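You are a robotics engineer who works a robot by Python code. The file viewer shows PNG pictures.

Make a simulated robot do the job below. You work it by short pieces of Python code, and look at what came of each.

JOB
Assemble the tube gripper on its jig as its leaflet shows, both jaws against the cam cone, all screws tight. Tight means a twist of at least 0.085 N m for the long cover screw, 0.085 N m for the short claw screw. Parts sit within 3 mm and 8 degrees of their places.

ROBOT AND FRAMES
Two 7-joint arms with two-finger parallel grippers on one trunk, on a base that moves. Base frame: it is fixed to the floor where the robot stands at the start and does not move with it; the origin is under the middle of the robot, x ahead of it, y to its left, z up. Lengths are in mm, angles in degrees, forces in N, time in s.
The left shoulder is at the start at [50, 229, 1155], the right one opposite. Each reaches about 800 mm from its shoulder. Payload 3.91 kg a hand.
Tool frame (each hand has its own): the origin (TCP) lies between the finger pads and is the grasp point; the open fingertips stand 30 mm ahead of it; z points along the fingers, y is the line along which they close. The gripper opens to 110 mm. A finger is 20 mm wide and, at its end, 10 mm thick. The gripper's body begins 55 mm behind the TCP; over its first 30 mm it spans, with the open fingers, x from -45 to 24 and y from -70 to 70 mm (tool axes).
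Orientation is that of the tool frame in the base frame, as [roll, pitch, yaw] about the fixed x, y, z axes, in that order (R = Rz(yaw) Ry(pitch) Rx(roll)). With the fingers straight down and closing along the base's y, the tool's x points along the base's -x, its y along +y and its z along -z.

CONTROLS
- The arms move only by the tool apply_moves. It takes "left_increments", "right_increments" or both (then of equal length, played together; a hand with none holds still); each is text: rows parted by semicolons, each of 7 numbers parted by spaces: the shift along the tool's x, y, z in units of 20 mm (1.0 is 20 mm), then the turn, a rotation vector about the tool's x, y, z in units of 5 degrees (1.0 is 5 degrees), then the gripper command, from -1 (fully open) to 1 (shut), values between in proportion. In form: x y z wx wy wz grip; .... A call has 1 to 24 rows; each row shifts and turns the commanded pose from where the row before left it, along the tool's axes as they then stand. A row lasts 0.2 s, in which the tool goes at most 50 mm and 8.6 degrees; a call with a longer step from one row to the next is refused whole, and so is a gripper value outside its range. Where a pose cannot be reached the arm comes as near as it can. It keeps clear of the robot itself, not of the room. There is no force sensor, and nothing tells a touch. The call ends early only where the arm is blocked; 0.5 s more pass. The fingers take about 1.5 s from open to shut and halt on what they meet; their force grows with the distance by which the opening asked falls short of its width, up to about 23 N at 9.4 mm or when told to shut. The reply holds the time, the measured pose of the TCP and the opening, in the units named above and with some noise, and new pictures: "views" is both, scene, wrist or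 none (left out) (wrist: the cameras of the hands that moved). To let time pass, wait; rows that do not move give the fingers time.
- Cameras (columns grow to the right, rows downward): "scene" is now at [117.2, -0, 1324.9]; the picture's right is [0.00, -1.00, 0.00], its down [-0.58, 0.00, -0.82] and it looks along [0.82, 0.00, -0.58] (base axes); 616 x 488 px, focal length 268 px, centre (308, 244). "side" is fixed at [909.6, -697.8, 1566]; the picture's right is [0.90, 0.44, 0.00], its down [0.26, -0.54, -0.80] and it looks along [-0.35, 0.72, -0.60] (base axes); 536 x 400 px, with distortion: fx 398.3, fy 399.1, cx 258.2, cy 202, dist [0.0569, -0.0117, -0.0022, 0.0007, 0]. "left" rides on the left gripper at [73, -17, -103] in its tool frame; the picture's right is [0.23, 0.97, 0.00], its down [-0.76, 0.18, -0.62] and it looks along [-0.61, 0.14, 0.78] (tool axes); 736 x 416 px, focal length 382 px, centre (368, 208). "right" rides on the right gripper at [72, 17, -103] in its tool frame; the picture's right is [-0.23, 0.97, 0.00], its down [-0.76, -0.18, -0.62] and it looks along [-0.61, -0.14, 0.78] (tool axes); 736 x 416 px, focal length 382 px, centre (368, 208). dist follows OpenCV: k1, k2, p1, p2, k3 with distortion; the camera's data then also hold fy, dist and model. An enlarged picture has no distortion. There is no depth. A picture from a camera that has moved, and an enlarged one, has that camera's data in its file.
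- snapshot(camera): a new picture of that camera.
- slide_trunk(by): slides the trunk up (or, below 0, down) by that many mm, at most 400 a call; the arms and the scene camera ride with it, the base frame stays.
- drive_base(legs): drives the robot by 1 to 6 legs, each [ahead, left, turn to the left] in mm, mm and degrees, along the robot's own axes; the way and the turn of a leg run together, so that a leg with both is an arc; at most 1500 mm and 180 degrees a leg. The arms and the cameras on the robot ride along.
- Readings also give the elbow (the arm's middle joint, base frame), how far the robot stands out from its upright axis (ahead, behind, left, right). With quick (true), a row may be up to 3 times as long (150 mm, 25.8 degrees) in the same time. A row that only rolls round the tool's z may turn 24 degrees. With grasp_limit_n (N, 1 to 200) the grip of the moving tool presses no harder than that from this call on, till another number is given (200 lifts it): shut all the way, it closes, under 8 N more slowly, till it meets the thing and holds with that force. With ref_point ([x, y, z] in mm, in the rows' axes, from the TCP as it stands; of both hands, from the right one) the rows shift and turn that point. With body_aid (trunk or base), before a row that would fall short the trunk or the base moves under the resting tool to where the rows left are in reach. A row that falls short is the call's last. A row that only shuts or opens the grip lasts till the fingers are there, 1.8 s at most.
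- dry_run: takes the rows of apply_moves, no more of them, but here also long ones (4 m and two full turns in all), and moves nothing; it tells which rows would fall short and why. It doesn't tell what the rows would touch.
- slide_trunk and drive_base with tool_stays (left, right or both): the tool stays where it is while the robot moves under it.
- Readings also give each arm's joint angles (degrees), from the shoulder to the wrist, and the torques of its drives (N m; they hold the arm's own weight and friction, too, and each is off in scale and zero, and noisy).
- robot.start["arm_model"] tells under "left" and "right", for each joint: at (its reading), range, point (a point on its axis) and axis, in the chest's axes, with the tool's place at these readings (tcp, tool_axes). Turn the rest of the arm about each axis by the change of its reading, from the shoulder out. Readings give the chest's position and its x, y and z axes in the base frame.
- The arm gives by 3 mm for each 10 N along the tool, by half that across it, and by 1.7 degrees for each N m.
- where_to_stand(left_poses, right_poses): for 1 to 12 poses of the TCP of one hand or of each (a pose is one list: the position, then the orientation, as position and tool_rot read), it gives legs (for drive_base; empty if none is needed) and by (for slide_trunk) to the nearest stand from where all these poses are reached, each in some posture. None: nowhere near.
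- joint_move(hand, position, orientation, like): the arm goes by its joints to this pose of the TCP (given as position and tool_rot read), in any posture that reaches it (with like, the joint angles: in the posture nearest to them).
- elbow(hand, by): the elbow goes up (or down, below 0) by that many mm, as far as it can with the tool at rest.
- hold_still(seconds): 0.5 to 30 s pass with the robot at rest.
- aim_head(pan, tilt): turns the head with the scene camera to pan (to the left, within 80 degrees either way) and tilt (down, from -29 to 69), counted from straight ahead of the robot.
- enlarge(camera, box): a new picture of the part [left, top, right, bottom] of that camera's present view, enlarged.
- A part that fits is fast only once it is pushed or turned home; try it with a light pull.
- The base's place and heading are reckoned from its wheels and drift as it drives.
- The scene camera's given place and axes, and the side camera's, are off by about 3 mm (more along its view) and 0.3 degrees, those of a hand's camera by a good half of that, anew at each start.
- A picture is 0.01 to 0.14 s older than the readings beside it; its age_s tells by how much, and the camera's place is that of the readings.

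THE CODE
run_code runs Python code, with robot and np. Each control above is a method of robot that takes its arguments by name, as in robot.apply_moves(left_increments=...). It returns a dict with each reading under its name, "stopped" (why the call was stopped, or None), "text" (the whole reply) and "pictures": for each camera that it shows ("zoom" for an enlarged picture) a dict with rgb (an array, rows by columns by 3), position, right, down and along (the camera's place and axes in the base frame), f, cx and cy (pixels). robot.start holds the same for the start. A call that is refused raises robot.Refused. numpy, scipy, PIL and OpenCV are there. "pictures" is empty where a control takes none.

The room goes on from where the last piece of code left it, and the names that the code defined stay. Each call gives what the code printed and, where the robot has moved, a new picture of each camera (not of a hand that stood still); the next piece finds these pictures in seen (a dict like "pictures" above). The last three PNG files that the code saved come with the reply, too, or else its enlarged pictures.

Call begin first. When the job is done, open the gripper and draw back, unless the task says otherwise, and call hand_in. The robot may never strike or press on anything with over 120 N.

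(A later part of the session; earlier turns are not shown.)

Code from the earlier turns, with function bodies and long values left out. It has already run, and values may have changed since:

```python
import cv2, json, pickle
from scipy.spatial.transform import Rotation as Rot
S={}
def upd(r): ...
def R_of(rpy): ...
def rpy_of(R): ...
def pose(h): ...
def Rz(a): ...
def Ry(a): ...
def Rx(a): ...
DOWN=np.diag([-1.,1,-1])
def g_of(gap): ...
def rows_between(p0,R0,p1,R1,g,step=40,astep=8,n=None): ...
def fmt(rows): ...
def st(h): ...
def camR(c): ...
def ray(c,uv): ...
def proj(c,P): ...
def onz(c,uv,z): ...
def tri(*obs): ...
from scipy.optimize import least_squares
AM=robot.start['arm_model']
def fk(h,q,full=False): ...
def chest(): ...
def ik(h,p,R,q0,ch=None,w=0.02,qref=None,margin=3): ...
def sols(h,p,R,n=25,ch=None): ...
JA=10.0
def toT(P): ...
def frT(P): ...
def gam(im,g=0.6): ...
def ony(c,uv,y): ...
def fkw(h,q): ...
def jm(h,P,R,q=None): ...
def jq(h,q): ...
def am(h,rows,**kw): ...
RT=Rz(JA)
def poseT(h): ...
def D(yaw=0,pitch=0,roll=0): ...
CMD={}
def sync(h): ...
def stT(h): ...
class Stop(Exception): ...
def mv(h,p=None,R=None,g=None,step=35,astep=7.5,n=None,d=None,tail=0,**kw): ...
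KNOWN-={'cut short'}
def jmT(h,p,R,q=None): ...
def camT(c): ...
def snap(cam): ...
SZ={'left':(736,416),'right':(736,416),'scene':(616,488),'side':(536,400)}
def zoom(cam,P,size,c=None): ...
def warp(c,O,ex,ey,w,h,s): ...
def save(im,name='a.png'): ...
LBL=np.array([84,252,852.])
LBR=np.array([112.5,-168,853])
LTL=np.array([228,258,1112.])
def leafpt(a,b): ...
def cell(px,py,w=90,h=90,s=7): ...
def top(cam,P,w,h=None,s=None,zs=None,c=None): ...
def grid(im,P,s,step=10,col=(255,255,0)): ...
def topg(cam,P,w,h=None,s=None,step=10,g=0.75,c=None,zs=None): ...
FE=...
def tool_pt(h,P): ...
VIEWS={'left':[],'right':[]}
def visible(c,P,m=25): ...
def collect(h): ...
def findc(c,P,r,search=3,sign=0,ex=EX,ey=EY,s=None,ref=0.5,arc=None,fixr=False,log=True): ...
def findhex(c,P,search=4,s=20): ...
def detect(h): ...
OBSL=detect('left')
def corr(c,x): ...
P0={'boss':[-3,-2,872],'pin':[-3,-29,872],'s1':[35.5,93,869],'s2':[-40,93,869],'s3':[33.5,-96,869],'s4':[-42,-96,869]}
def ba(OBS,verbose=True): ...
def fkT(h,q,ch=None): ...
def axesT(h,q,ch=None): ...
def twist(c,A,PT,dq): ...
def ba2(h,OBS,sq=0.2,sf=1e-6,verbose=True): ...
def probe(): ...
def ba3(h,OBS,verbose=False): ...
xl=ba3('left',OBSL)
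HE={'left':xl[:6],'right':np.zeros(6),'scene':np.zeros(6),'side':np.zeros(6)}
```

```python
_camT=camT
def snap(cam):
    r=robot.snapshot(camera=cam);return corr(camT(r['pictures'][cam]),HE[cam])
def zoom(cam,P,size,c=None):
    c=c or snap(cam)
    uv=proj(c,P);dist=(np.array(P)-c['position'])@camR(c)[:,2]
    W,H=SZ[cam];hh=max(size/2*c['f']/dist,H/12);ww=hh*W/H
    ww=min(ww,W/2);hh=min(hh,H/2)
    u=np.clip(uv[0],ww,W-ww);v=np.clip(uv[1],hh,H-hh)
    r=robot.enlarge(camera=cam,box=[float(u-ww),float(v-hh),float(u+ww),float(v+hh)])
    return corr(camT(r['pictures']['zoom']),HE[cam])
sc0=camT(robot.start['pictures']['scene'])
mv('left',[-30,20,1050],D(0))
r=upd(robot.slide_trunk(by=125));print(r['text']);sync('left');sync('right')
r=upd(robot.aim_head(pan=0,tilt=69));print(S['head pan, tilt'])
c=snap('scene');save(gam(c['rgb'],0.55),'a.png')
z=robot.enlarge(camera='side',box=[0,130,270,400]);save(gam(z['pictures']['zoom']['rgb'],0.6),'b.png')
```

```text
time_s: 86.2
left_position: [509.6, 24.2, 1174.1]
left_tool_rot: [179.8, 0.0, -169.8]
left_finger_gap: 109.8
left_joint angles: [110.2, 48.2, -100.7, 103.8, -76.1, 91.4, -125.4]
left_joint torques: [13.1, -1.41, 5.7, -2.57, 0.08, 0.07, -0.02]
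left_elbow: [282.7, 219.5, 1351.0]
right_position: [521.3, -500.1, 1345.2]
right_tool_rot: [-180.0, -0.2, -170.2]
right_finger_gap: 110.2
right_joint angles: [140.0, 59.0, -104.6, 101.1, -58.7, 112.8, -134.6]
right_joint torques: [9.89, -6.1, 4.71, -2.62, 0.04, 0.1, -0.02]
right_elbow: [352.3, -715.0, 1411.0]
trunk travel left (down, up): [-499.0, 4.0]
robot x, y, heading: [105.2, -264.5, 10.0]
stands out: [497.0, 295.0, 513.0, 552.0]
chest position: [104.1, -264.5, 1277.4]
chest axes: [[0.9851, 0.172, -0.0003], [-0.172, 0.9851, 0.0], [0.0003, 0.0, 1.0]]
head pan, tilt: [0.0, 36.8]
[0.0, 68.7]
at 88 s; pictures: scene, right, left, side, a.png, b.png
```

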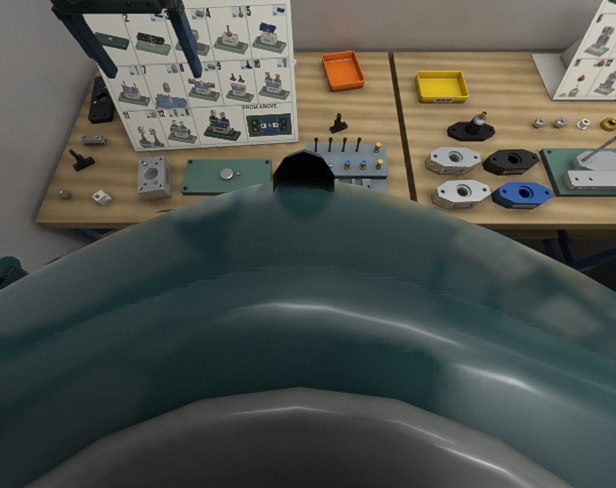

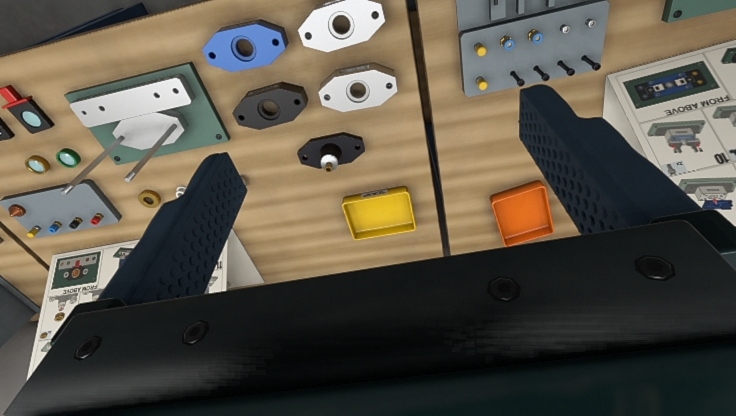

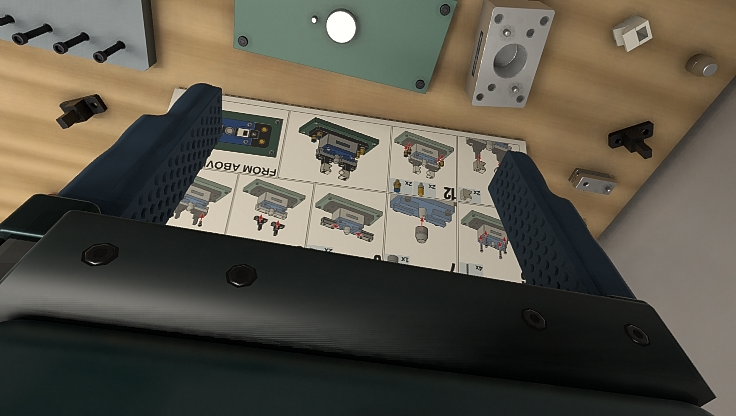

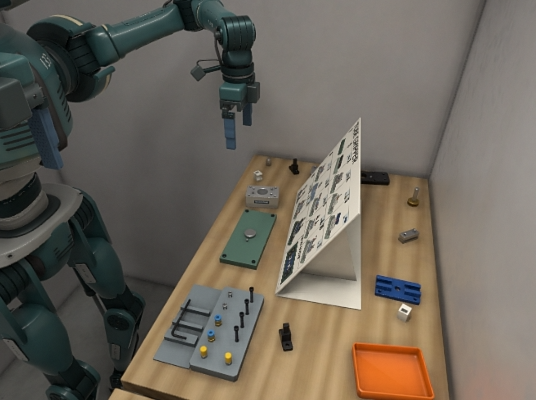

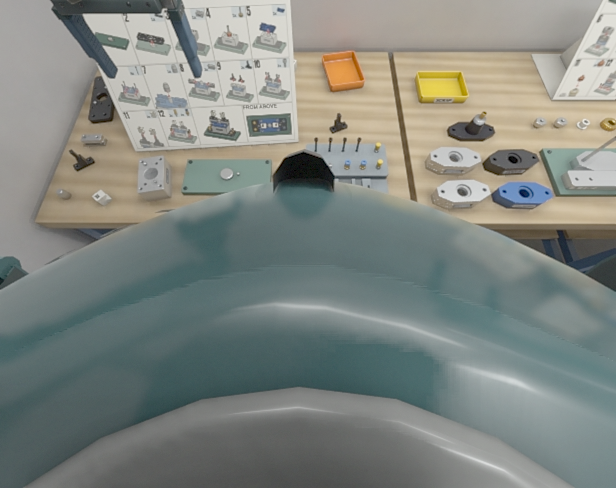

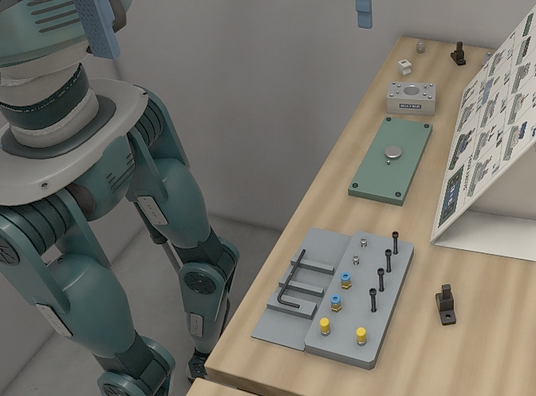

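```python
r=upd(robot.aim_head(pan=0,tilt=38))
mv('left',[-100,60,1100],D(110));mv('left',[-190,90,1050],D(230,0,0));stT('left')
c=snap('left');save(gam(cv2.resize(c['rgb'],None,fx=1.7,fy=1.7),0.55),'a.png');cl=c
zs=corr(camT(z['pictures']['zoom']),HE['side'])
for n,uv,y in [('Lknee',(236,258),-66),('Lthigh',(205,208),-66),('Rthigh',(125,305),-326),('Rknee',(172,360),-326),('pelvis',(132,170),-196),('skirt',(122,130),-196)]: print(n,ony(zs,uv,y))
```

```text
left p [-191.04   91.36 1048.5 ] err [-1.04  1.36 -1.5 ] rerr [-0.14 -0.01 -0.1 ] gap 109.8 j [ 102   81 -114  140  -98   81  109] elb [-360.  336. 1289.] t 95.9 
Lknee [-341.42  -66.    537.97]
Lthigh [-384.72  -66.    680.57]
Rthigh [-367.89 -326.    718.54]
Rknee [-317.4  -326.    575.52]
pelvis [-391.89 -196.    899.75]
skirt [-382.01 -196.    986.89]
at 96 s; pictures: scene, left, side, a.png
```

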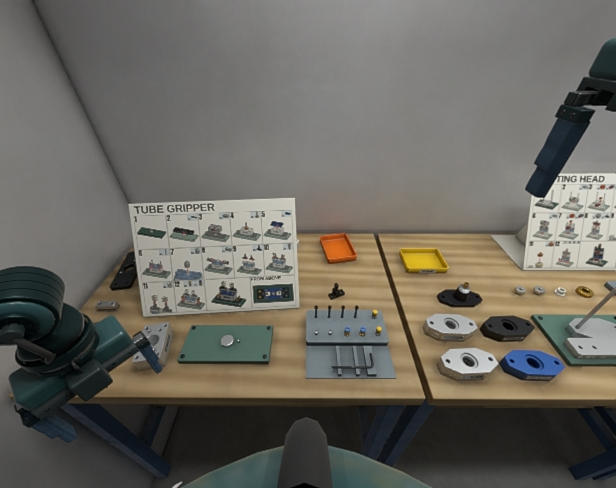

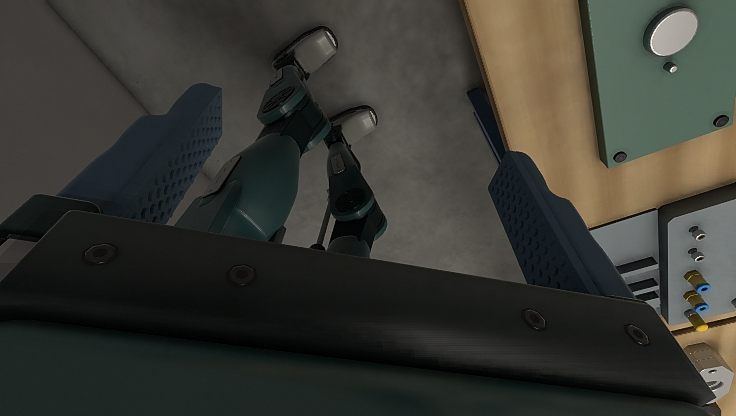

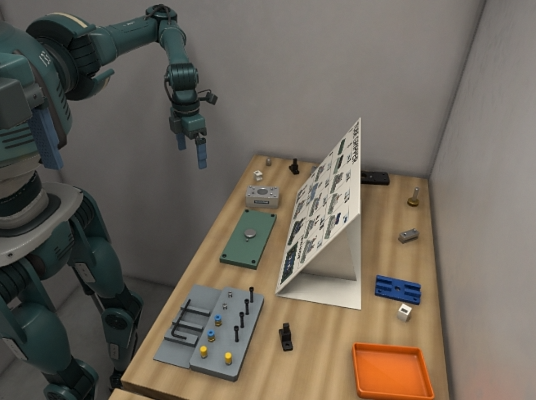

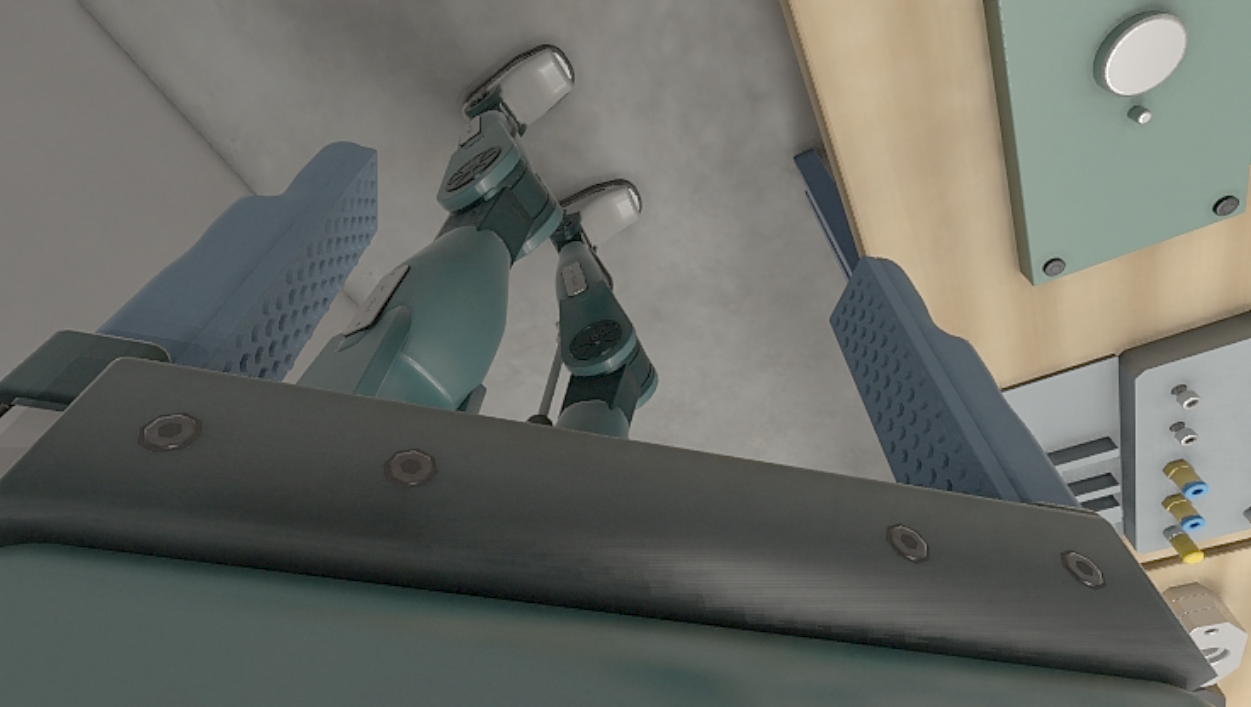

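```python
print('toes',onz(cl,(337,38),20),onz(cl,(377,118),20),'tableleg',onz(cl,(468,92),0))
print('knee',tri((cl,(331,127)),(zs,(236,258))),'thigh',tri((cl,(299,175)),(zs,(205,208))))
# leaflet as a cloud of points (face, back plane, sides)
_a,_b=np.meshgrid(np.linspace(0,1,43),np.linspace(0,1,31))
LFACE=LTL+_a.reshape(-1,1)*(LBR-LBL)+_b.reshape(-1,1)*(LBL-LTL)
LBACK=LTL+_a.reshape(-1,1)*(LBR-LBL)+_b.reshape(-1,1)*np.array([42,3,-262.])
from scipy.spatial import cKDTree
LTREE=cKDTree(np.vstack([LFACE,LBACK]))
def spheres(h,p,R,pts,gap=110):
    sy=-17 if h=='left' else 17;out=[]
    for s in np.linspace(0,1,6): out.append(('upper',pts[1]*(1-s)+pts[3]*s,58))
    for s in np.linspace(0,1,12): out.append(('fore',pts[3]*(1-s)+pts[5]*s,52-10*s))
    out.append(('wrist',pts[5],52))
    for z in (-150,-120): out.append(('neck',p+R@[0,0,z],42))
    for x in (-35,14):
        for y in (-60,0,60):
            for z in (-65,-105): out.append(('body',p+R@[x,y,z],13))
    out.append(('cam',p+R@[80,sy,-112],30));out.append(('cable',p+R@[75,sy,-165],25))
    for sg in (-1,1):
        for z in (22,-10,-40): out.append(('fing',p+R@[0,sg*(gap/2+6),z],11))
    return out
def clear(h,q,ch=None,gap=110,pr=None):
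    p,R,pts=fkT(h,q,ch)
    sp=spheres(h,p,R,pts,gap);P=np.array([s[1] for s in sp]);r=np.array([s[2] for s in sp])
    res={}
    for n,d in (('leaf',LTREE.query(P)[0]-r),('wallL',443-P[:,1]-r),('wallB',469-P[:,0]-r)):
        i=d.argmin();res[n]=(round(float(d[i])),sp[i][0])
    return res
def chT(x,y,hd,z=1277): return frT([x,y,z]),Rz(JA+hd)
def ikT(h,p,R,q0,ch=None,**kw):
    q,e,pts=ik(h,frT(p),RT@R,q0,ch,**kw);return q,e,toT(pts)
def best(h,p,R,ch=None,n=14,gap=60,q0s=None):
    out=[];rg=np.array(AM[h]['range'])
    for q3 in (-170,-150,-130,-110,-90):
      for q7 in (-100,100):
        q,e,pts=ikT(h,p,R,[110,30,max(q3,-143),50,-40,60,q7],ch,w=0.01)
        if e<1:
            c=clear(h,q,ch,gap);out.append((min(v[0] for v in c.values()),q,c,pts[3]))
    out.sort(key=lambda x:-x[0]);return out
for n,p,R,ch in [('jaw2',[400,112,885],D(0),chT(-292,-130,-25)),('jaw2',[400,112,885],D(0,5),chT(-292,-130,-25)),('jaw2',[400,112,885],D(0),chT(-315,-130,-40)),('piston',[417,278,915],D(0,15),chT(-292,-20,-25)),('piston',[417,278,915],D(0,25),chT(-292,30,-25)),('cover',[376,-78,885],D(0),chT(-292,-320,-25)),('pad2',[389,-144,890],D(0),chT(-292,-400,-25)),('plate',[254,360,885],D(0),chT(-292,-60,-10))]:
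    b=best('left',p,R,ch)
    for x in b[:2]: print(n,np.round(x[1]),x[2],np.round(x[3]))
    if not b: print(n,'none')
```

```text
toes [-369.94  -69.67   20.  ] [-376.45 -337.79   20.  ] tableleg [ -89.25 -396.62    0.  ]
knee (array([-340.4 ,  -79.  ,  557.85]), [9.16, 9.16]) thigh (array([-382.86,  -72.52,  690.14]), [4.06, 4.06])
jaw2 [  81.   44. -132.   39.  -53.   57. -169.] {'leaf': (5, 'fore'), 'wallL': (240, 'upper'), 'wallB': (17, 'wrist')} [ 144.  145. 1229.]
jaw2 [  81.   44. -132.   39.  -53.   57. -169.] {'leaf': (5, 'fore'), 'wallL': (240, 'upper'), 'wallB': (17, 'wrist')} [ 144.  145. 1229.]
jaw2 [  87.   46. -141.   48.  -51.   47. -165.] {'leaf': (10, 'fore'), 'wallL': (230, 'upper'), 'wallB': (27, 'body')} [ 144.  155. 1250.]
jaw2 [  87.   46. -141.   48.  -51.   47. -165.] {'leaf': (10, 'fore'), 'wallL': (230, 'upper'), 'wallB': (27, 'body')} [ 144.  155. 1250.]
jaw2 [  79.   67. -126.   47.  -58.   55. -169.] {'leaf': (11, 'fore'), 'wallL': (242, 'upper'), 'wallB': (17, 'wrist')} [ 150.  143. 1239.]
jaw2 [  79.   67. -126.   47.  -58.   55. -169.] {'leaf': (11, 'fore'), 'wallL': (242, 'upper'), 'wallB': (17, 'wrist')} [ 150.  143. 1239.]
piston [  94.   55. -144.   55.  -58.   37. -165.] {'leaf': (33, 'fore'), 'wallL': (75, 'upper'), 'wallB': (22, 'body')} [ 125.  310. 1274.]
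piston [  94.   55. -144.   55.  -58.   37. -165.] {'leaf': (33, 'fore'), 'wallL': (75, 'upper'), 'wallB': (22, 'body')} [ 125.  310. 1274.]
piston [  97.   55. -144.   69.  -88.   27. -134.] {'leaf': (13, 'cable'), 'wallL': (23, 'upper'), 'wallB': (32, 'fing')} [ 124.  362. 1283.]
piston [  97.   55. -144.   69.  -88.   27. -134.] {'leaf': (13, 'cable'), 'wallL': (23, 'upper'), 'wallB': (32, 'fing')} [ 124.  362. 1283.]
cover [  89.   47. -143.   52.  -51.   50. -164.] {'leaf': (-5, 'cam'), 'wallL': (414, 'upper'), 'wallB': (41, 'wrist')} [ 142.  -29. 1257.]
cover [  89.   47. -143.   52.  -51.   50. -164.] {'leaf': (-5, 'cam'), 'wallL': (414, 'upper'), 'wallB': (41, 'wrist')} [ 142.  -29. 1257.]
pad2 [  87.   46. -140.   46.  -49.   53. -169.] {'leaf': (2, 'fore'), 'wallL': (496, 'upper'), 'wallB': (28, 'wrist')} [ 142. -111. 1248.]
pad2 [  87.   46. -140.   46.  -49.   53. -169.] {'leaf': (2, 'fore'), 'wallL': (496, 'upper'), 'wallB': (28, 'wrist')} [ 142. -111. 1248.]
plate [  75.   62. -108.   64.  -82.   59. -169.] {'leaf': (28, 'body'), 'wallL': (-5, 'upper'), 'wallB': (163, 'wrist')} [  -3.  390. 1228.]
plate [  75.   62. -108.   64.  -82.   59. -169.] {'leaf': (28, 'body'), 'wallL': (-5, 'upper'), 'wallB': (163, 'wrist')} [  -3.  390. 1228.]
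at 96 s; pictures: none, as the robot has not moved
```

```python
def baseT():
    x,y,hd=S['robot x, y, heading'];cp=toT(S['chest position']);ax=S['chest axes'][0]
    return cp[0],cp[1],np.degrees(np.arctan2(ax[1],ax[0]))-JA
def drive(x,y,hd,**kw):
    x0,y0,h0=baseT();d=Rz(h0).T@np.array([x-x0,y-y0,0]);legs=[]
    if np.hypot(*d[:2])>3: legs.append([float(d[0]),float(d[1]),0.])
    if abs(hd-h0)>0.7: legs.append([0.,0.,float(hd-h0)])
    t0=S['time_s'];r=upd(robot.drive_base(legs=legs,**kw));sync('left');sync('right')
    print('base',np.round(baseT(),1),'took',round(S['time_s']-t0,1),r['stopped'] or '',{k:r[k] for k in r if k not in KNOWN} or '')
    return r
def cl_(h='left'): print(clear(h,S[h+'_joint angles'],gap=S[h+'_finger_gap']))
mv('left',[-90,60,1130],D(120));mv('left',[-20,40,1280],D(40));stT('left')
drive(-400,-130,-25);drive(-320,-130,-25);stT('left');cl_()
```

```text
left p [ -20.83   40.84 1278.5 ] err [-0.83  0.84 -1.5 ] rerr [-0.12  0.29 -0.1 ] gap 109.8 j [118  47 -95  93 -69 105 -92] elb [-228.  243. 1386.] t 101.9 
base [-399.9 -131.9  -24.4] took 2.6  
base [-319.9 -128.6  -24.5] took 1.4  
left p [ 193.23 -100.79 1278.9 ] err [0. 0. 0.] rerr [0. 0. 0.] gap 109.8 j [118  47 -95  93 -69 105 -92] elb [  91.  167. 1385.] t 105.9 
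{'leaf': (139, 'fing'), 'wallL': (216, 'upper'), 'wallB': (212, 'body')}
at 106 s; pictures: scene, right, left, side
```

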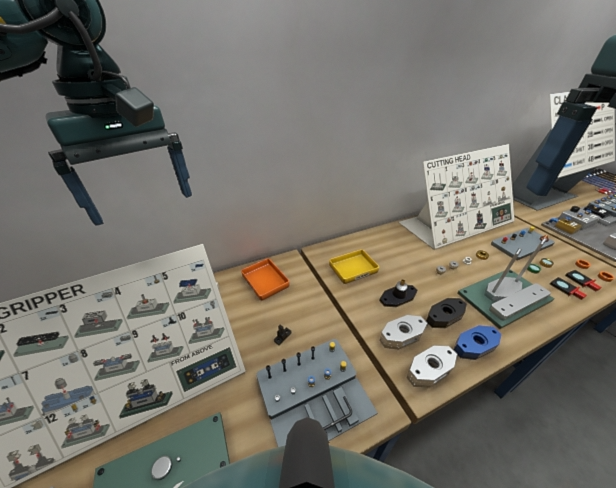

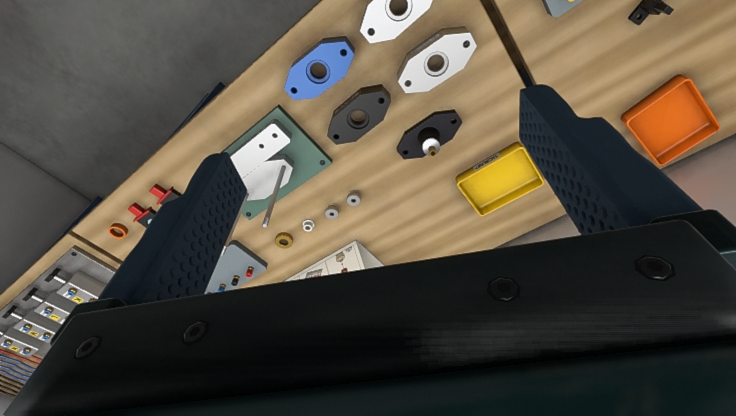

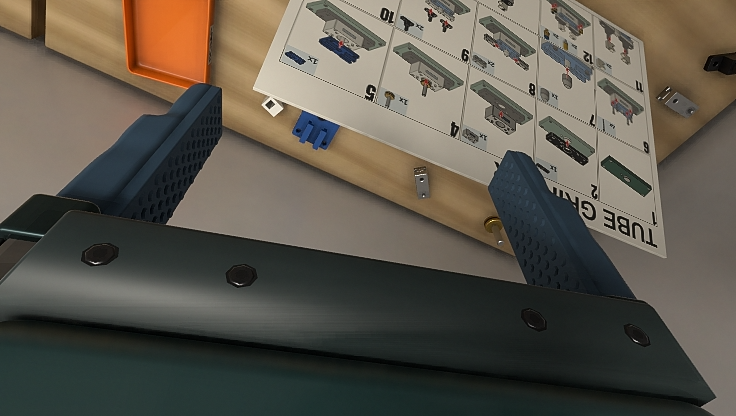

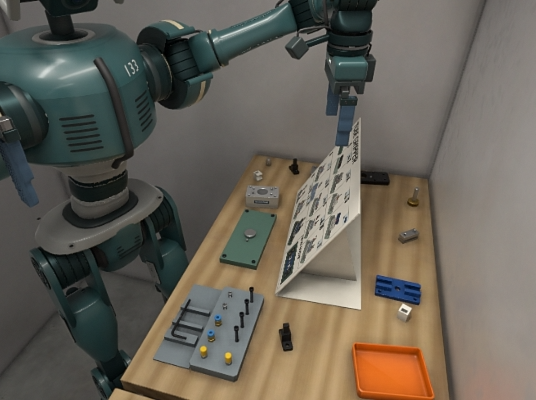

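```python
mv('left',[345,-60,1215],D(15));stT('left');cl_()
save(topg('left',[380,-105,862],170,130,6.5),'a.png')
mv('left',[345,100,1205],D(15));stT('left');cl_()
save(np.hstack([topg('left',[400,112,868],80,80,7.5),topg('left',[417,278,860],100,80,7.5)]),'b.png')
z=zoom('side',[-170,-60,800],400);save(gam(z['rgb']),'c.png')
```

```text
left p [ 344.69  -57.83 1215.2 ] err [-0.31  2.17  0.2 ] rerr [-0.12  0.07  0.3 ] gap 109.8 j [ 107   40  -98   58  -80  100 -122] elb [ 112.  124. 1352.] t 107.5 
{'leaf': (105, 'fing'), 'wallL': (260, 'upper'), 'wallB': (61, 'body')}
left p [ 344.06  100.38 1204.9 ] err [-0.94  0.38 -0.1 ] rerr [-0.07 -0.12 -0.2 ] gap 109.8 j [ 110   60 -100   64  -84  100 -136] elb [  77.  223. 1339.] t 109.0 
{'leaf': (106, 'fing'), 'wallL': (160, 'upper'), 'wallB': (63, 'body')}
at 109 s; pictures: scene, left, side, a.png, b.png, c.png
```

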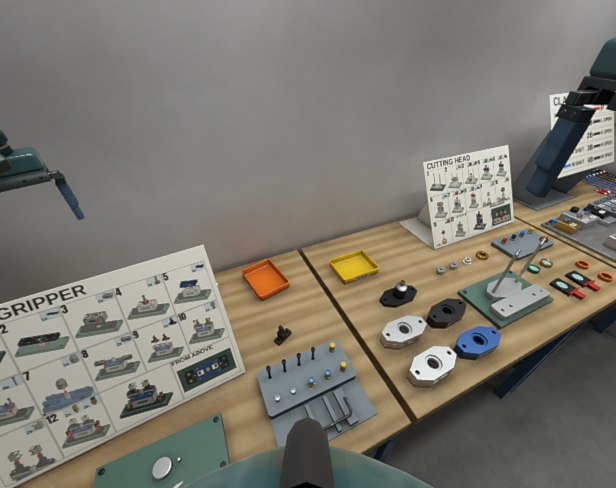

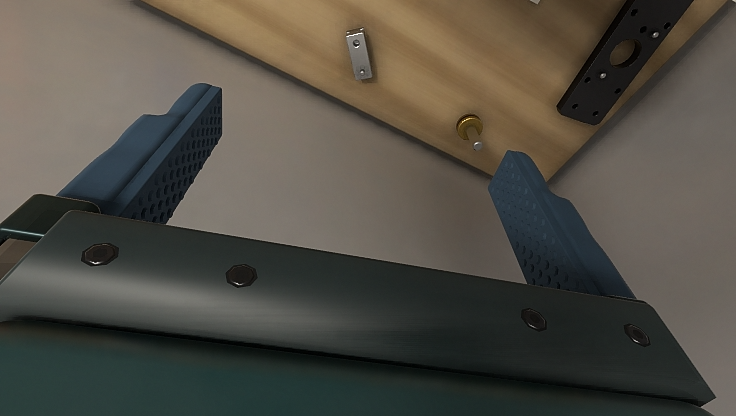

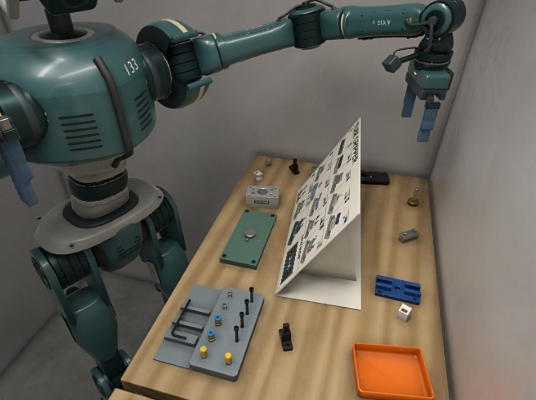

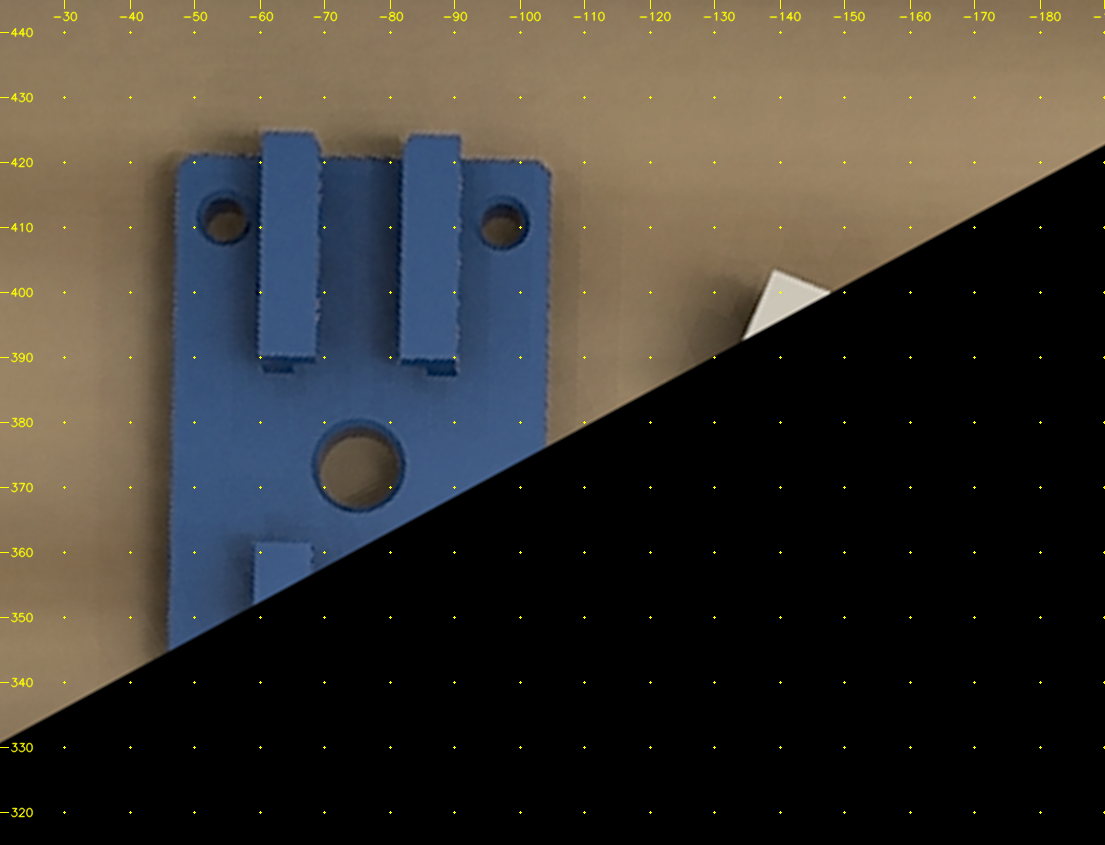

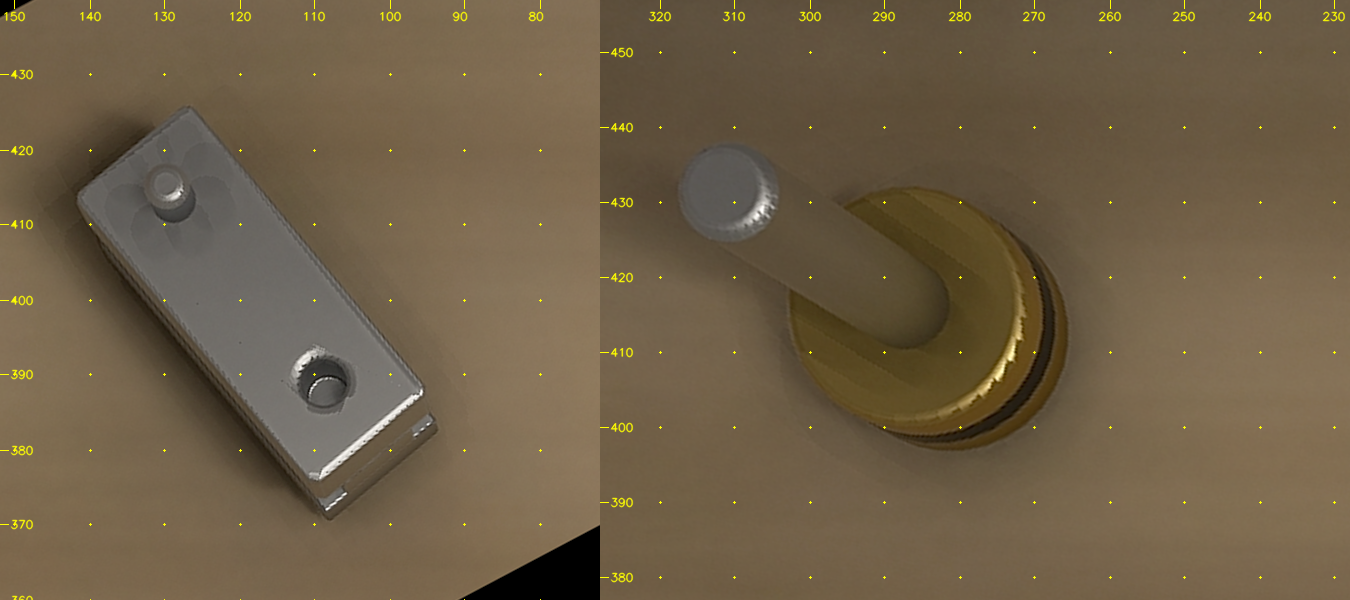

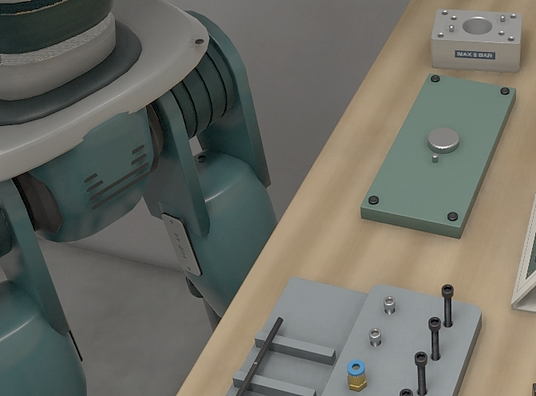

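```python
def draw(im,c,P,col=(255,255,0),closed=False,sc=1):
    uv=np.atleast_2d(proj(c,P))*sc-0.5
    cv2.polylines(im,[np.round(uv*16).astype(np.int32)],closed,col,1,cv2.LINE_AA,4)
def box(im,c,p,R,lo,hi,col=(255,255,0),sc=1):
    import itertools
    V=np.array(list(itertools.product(*zip(lo,hi))),float)@R.T+p
    for a,b in [(0,1),(2,3),(4,5),(6,7),(0,2),(1,3),(4,6),(5,7),(0,4),(1,5),(2,6),(3,7)]: draw(im,c,V[[a,b]],col,sc=sc)
def big(c,sc=2,g=0.7): return np.ascontiguousarray(gam(cv2.resize(c['rgb'],None,fx=sc,fy=sc,interpolation=cv2.INTER_CUBIC),g))
def showarm(h,z,sc=2):
    im=big(z,sc);p,R,pts=fkT(h,S[h+'_joint angles'])
    for n,P,r in spheres(h,p,R,pts,S[h+'_finger_gap']):
        if n in('fore','wrist','cam','cable','neck'):
            uv=proj(z,P)*sc;d=(P-z['position'])@z['along'];cv2.circle(im,tuple(map(int,uv)),int(r*z['f']/d*sc),(255,120,0),1,cv2.LINE_AA)
    box(im,z,p,R,[-45,-70,-85],[24,70,-55],sc=sc);return im
p,R=poseT('left')
save(showarm('left',zoom('side',p+[-90,0,100],380)),'a.png')
upd(robot.aim_head(pan=-35,tilt=8));p,R=poseT('right')
save(showarm('right',zoom('scene',p+[0,0,90],300)),'b.png')
upd(robot.aim_head(pan=40,tilt=20));p,R=poseT('left')
save(showarm('left',zoom('scene',p+[0,0,90],330)),'c.png')
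```

```text
at 112 s; pictures: scene, side, a.png, b.png, c.png
```

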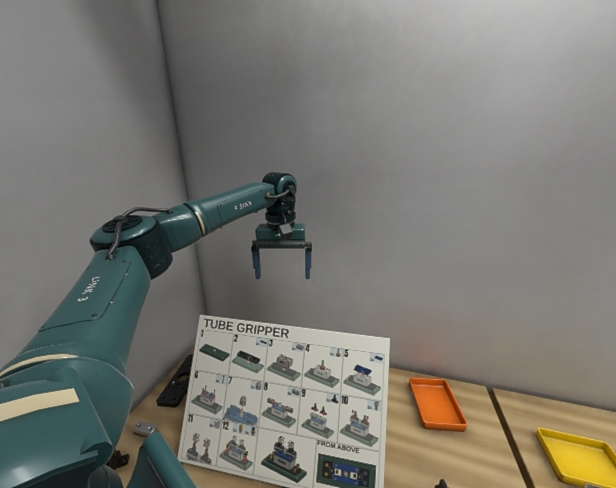

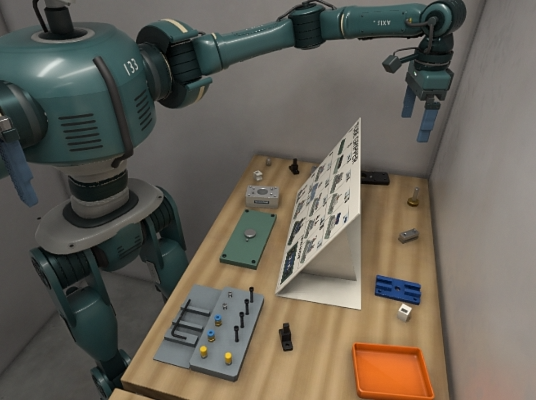

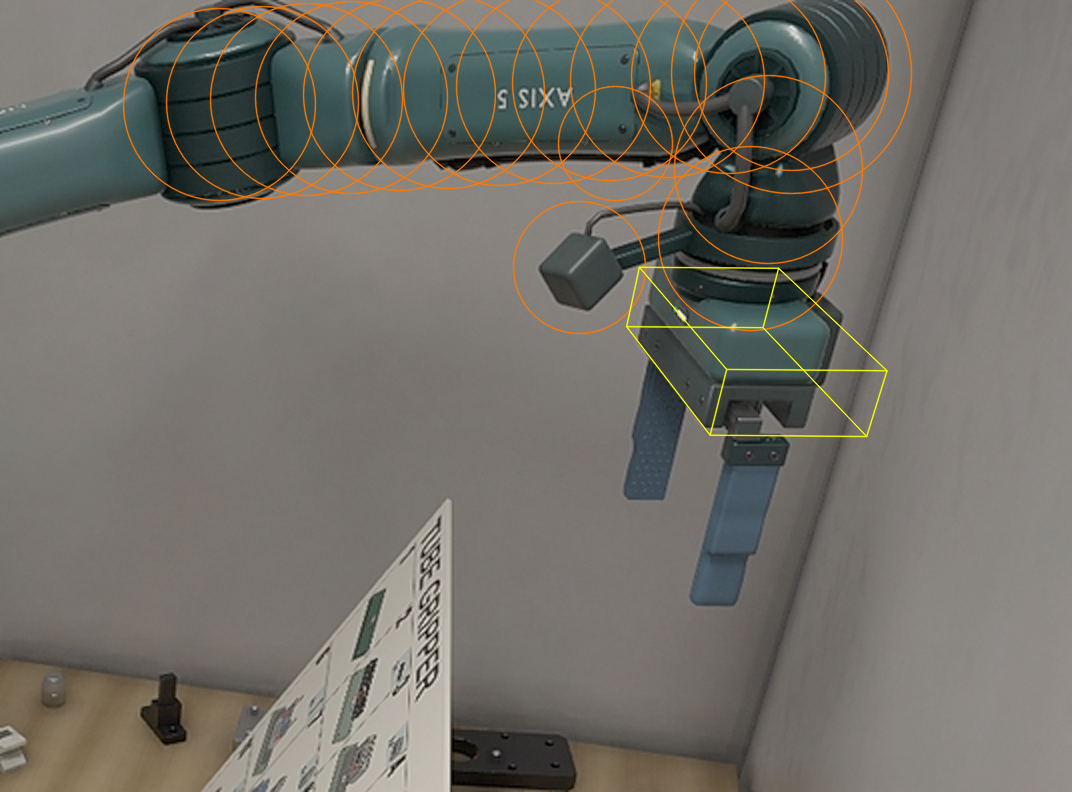

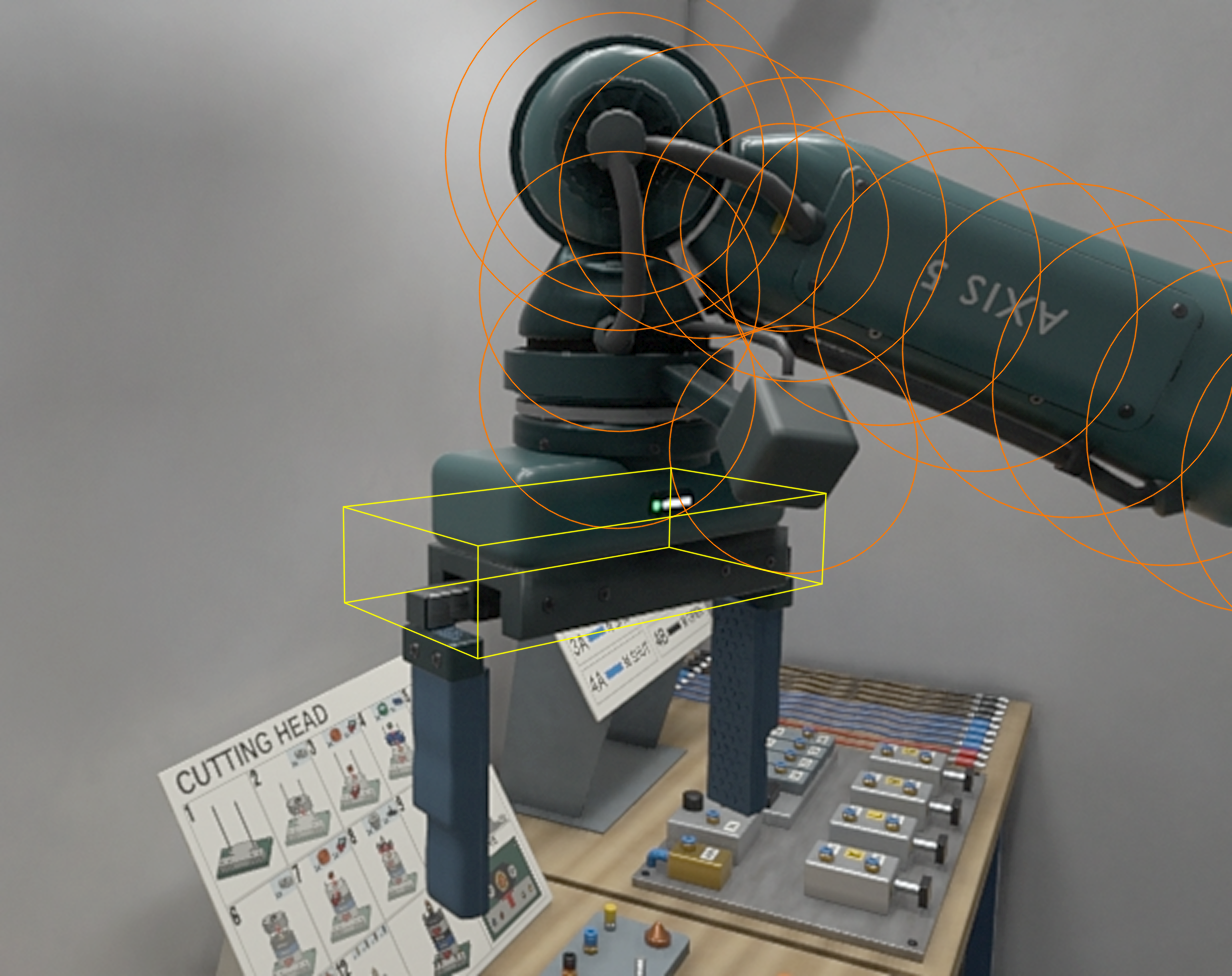

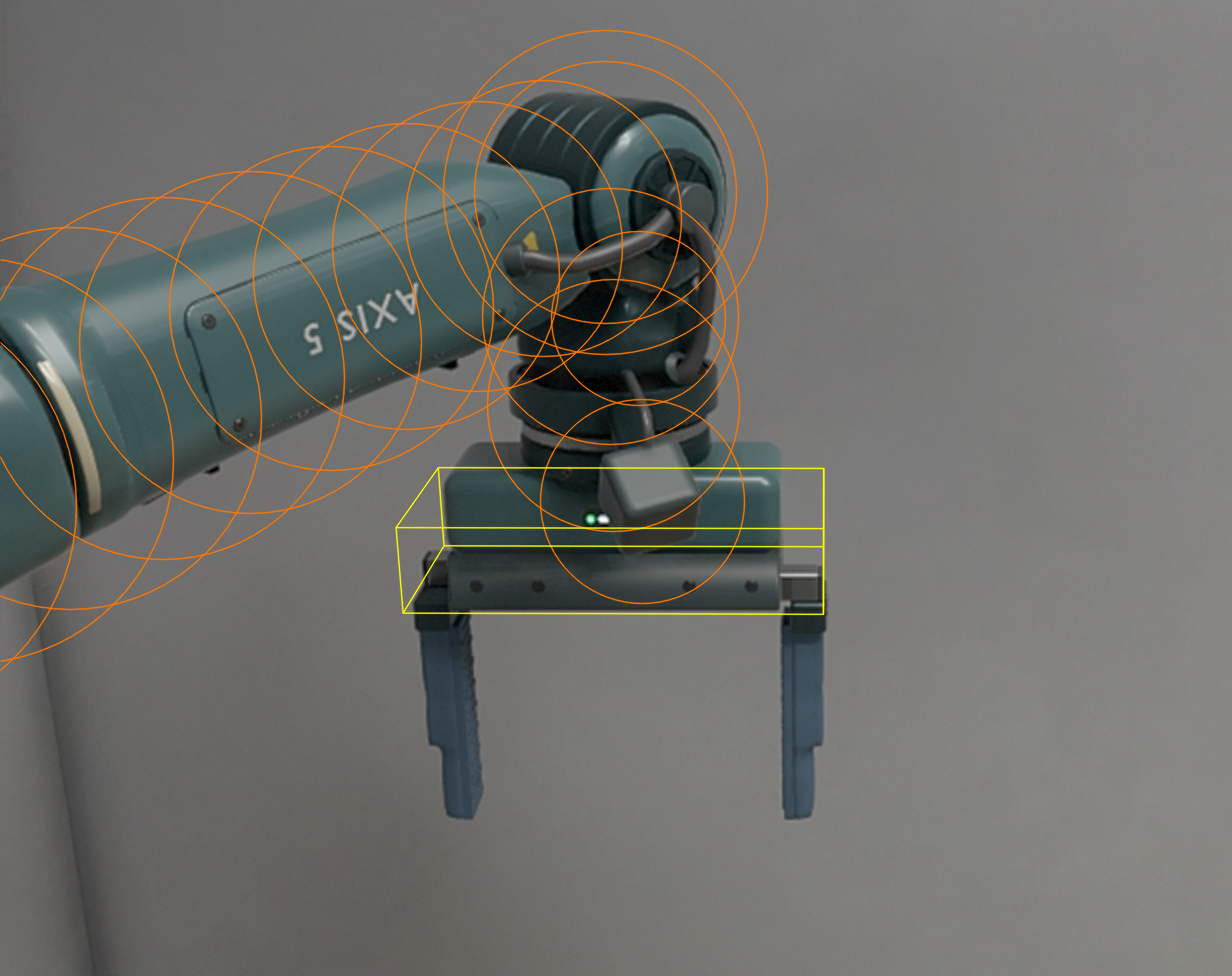

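```python
def spheres(h,p,R,pts,gap=110):
    sy=-17 if h=='left' else 17;out=[]
    for s in np.linspace(0,1,6): out.append(('upper',pts[1]*(1-s)+pts[3]*s,55))
    for s in np.linspace(0,1,16): out.append(('fore',pts[3]*(1-s)+pts[5]*s,46-3*s))
    out.append(('wrist',pts[5],46))
    for z in (-150,-120): out.append(('neck',p+R@[0,0,z],37))
    for z in (-65,-88):
        for x in (-14,14):
            for y in (-46,0,46): out.append(('body',p+R@[x,y,z],11))
        for y in (-30,0,30): out.append(('back',p+R@[-35,y,z],11))
    out.append(('cam',p+R@[80,sy,-112],22))
    for sg in (-1,1):
        for z in (22,-10,-35,-58): out.append(('fing',p+R@[0,sg*(gap/2+6),z],11))
    return out
z=zoom('side',[-170,-60,800],400)
bx,by,bh=baseT()
for n,uv in [('hipplate',(270,185)),('hiptop',(243,70)),('skirt',(207,42))]:
    o,d=ray(z,uv)
    for yr in (170,200,230):
        ny=Rz(bh)[:,1];t=(yr-(o-[bx,by,0])@ny)/(d@ny);print(n,yr,o+t*d,Rz(bh).T@(o+t*d-[bx,by,0]))
def G(yaw,tilt=0,roll=0):
    "down with yaw; tilt about the closing axis (fingers point away from the camera side); roll about tool x"
    return Rz(yaw)@Ry(-tilt)@Rx(roll)@DOWN
for ch in (chT(-290,-130,-25),chT(-290,-130,-25,1230),chT(-290,-180,-25),chT(-290,-80,-25)):
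  for tilt in (5,12):
    b=best('left',[401,118,887],G(38.5,tilt),ch,gap=50)
    for x in b[:1]: print(tilt,np.round(x[1]),x[2],np.round(x[3]))
```

```text
hipplate 170 [-199.6     2.8   753.07] [ 56.03 170.   753.07]
hipplate 200 [-225.25   47.44  705.65] [ 14.19 200.   705.65]
hipplate 230 [-250.9    92.08  658.23] [-27.65 230.   658.23]
hiptop 170 [-214.95    9.79  901.44] [ 39.16 170.   901.44]
hiptop 200 [-241.5    54.84  862.68] [ -3.67 200.   862.68]
hiptop 230 [-268.05   99.88  823.91] [-46.49 230.   823.91]
skirt 170 [-265.07   32.6   910.4 ] [-15.91 170.   910.4 ]
skirt 200 [-294.54   78.98  872.16] [-61.94 200.   872.16]
skirt 230 [-324.01  125.36  833.92] [-107.98  230.    833.92]
5 [  88.   44. -144.   47.  -52.   48. -125.] {'leaf': (16, 'fore'), 'wallL': (240, 'upper'), 'wallB': (15, 'back')} [ 148.  148. 1253.]
12 [  90.   46. -144.   56.  -67.   43. -111.] {'leaf': (12, 'fore'), 'wallL': (231, 'upper'), 'wallB': (22, 'back')} [ 146.  157. 1263.]
5 [  97.   48. -144.   55.  -58.   52. -121.] {'leaf': (10, 'fore'), 'wallL': (220, 'upper'), 'wallB': (15, 'back')} [ 142.  168. 1238.]
12 [  99.   50. -144.   62.  -72.   48. -109.] {'leaf': (4, 'fore'), 'wallL': (212, 'upper'), 'wallB': (22, 'back')} [ 138.  176. 1245.]
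5 [  86.   48. -144.   44.  -48.   49. -133.] {'leaf': (11, 'fore'), 'wallL': (271, 'upper'), 'wallB': (15, 'back')} [ 141.  117. 1247.]
12 [  90.   50. -144.   53.  -64.   42. -119.] {'leaf': (8, 'fore'), 'wallL': (259, 'upper'), 'wallB': (22, 'back')} [ 137.  129. 1259.]
5 [  88.   40. -144.   49.  -53.   49. -119.] {'leaf': (19, 'fore'), 'wallL': (215, 'upper'), 'wallB': (15, 'back')} [ 155.  173. 1254.]
12 [  91.   41. -144.   56.  -68.   44. -105.] {'leaf': (15, 'fore'), 'wallL': (209, 'upper'), 'wallB': (22, 'back')} [ 154.  179. 1263.]
at 112 s; pictures: 315_zoom.png
```

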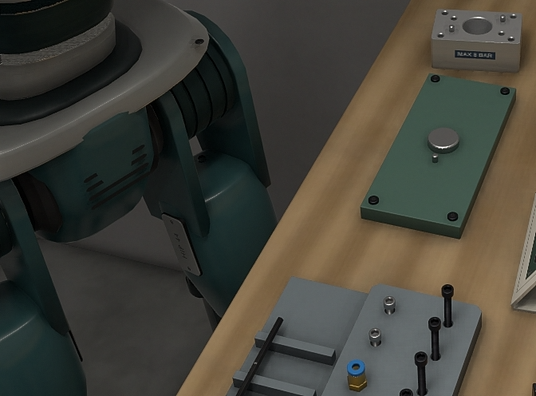

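```python
mv('left',[290,50,1205],G(38.5,6),g=g_of(50))
drive(-275,-75,-25);stT('left');cl_()
p=np.array([401,118,887.]);R=G(38.5,6)
qg=best('left',p,R,gap=50)[0][1];q=qg.copy();PATH=[]
for zz,xx,yy in [(887,401,118),(930,400,118),(990,398,117),(1060,392,116),(1130,380,114),(1200,360,112)]:
    q,e,pts=ikT('left',[xx,yy,zz],R,q,w=0.01);PATH.append(([xx,yy,zz],q));print(zz,np.round(q),round(e,2),clear('left',q,gap=50),np.round(pts[3]))
```

```text
base [-317.4 -124.5  -24.5] took 2.2 stopped in leg 1: the robot was blocked (the scanner: something stands in the base's way); the commanded pose is now the measured one {'stopped in leg 1': "the robot was blocked (the scanner: something stands in the base's way); the commanded pose is now the measured one"}
left p [ 292.48   54.34 1205.2 ] err [0. 0. 0.] rerr [0. 0. 0.] gap 50.1 j [112  64 -99  88 -87 100 -95] elb [  67.  250. 1334.] t 115.7 stopped in leg 1: the robot was blocked (the scanner: something stands in the base's way); the commanded pose is now the measured one
{'leaf': (69, 'fing'), 'wallL': (140, 'upper'), 'wallB': (125, 'back')}
887 [  80.   36. -143.   29.  -42.   54. -134.] 0.0 {'leaf': (-4, 'fore'), 'wallL': (271, 'upper'), 'wallB': (16, 'back')} [ 123.  117. 1222.]
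930 [  90.   41. -144.   40.  -49.   54. -128.] 0.0 {'leaf': (34, 'fore'), 'wallL': (249, 'upper'), 'wallB': (17, 'back')} [ 124.  139. 1265.]
990 [ 100.   45. -144.   50.  -56.   59. -123.] 0.0 {'leaf': (68, 'cam'), 'wallL': (227, 'upper'), 'wallB': (19, 'back')} [ 117.  161. 1308.]
1060 [ 112.   48. -144.   57.  -61.   66. -120.] 0.0 {'leaf': (80, 'cam'), 'wallL': (206, 'upper'), 'wallB': (25, 'back')} [ 103.  182. 1346.]
1130 [ 122.   50. -144.   62.  -64.   74. -118.] 0.0 {'leaf': (113, 'fing'), 'wallL': (190, 'upper'), 'wallB': (37, 'back')} [  86.  198. 1378.]
1200 [ 132.   52. -144.   66.  -65.   82. -116.] 0.0 {'leaf': (114, 'fing'), 'wallL': (176, 'upper'), 'wallB': (57, 'back')} [  66.  212. 1406.]
at 116 s; pictures: scene, right, left, side
```

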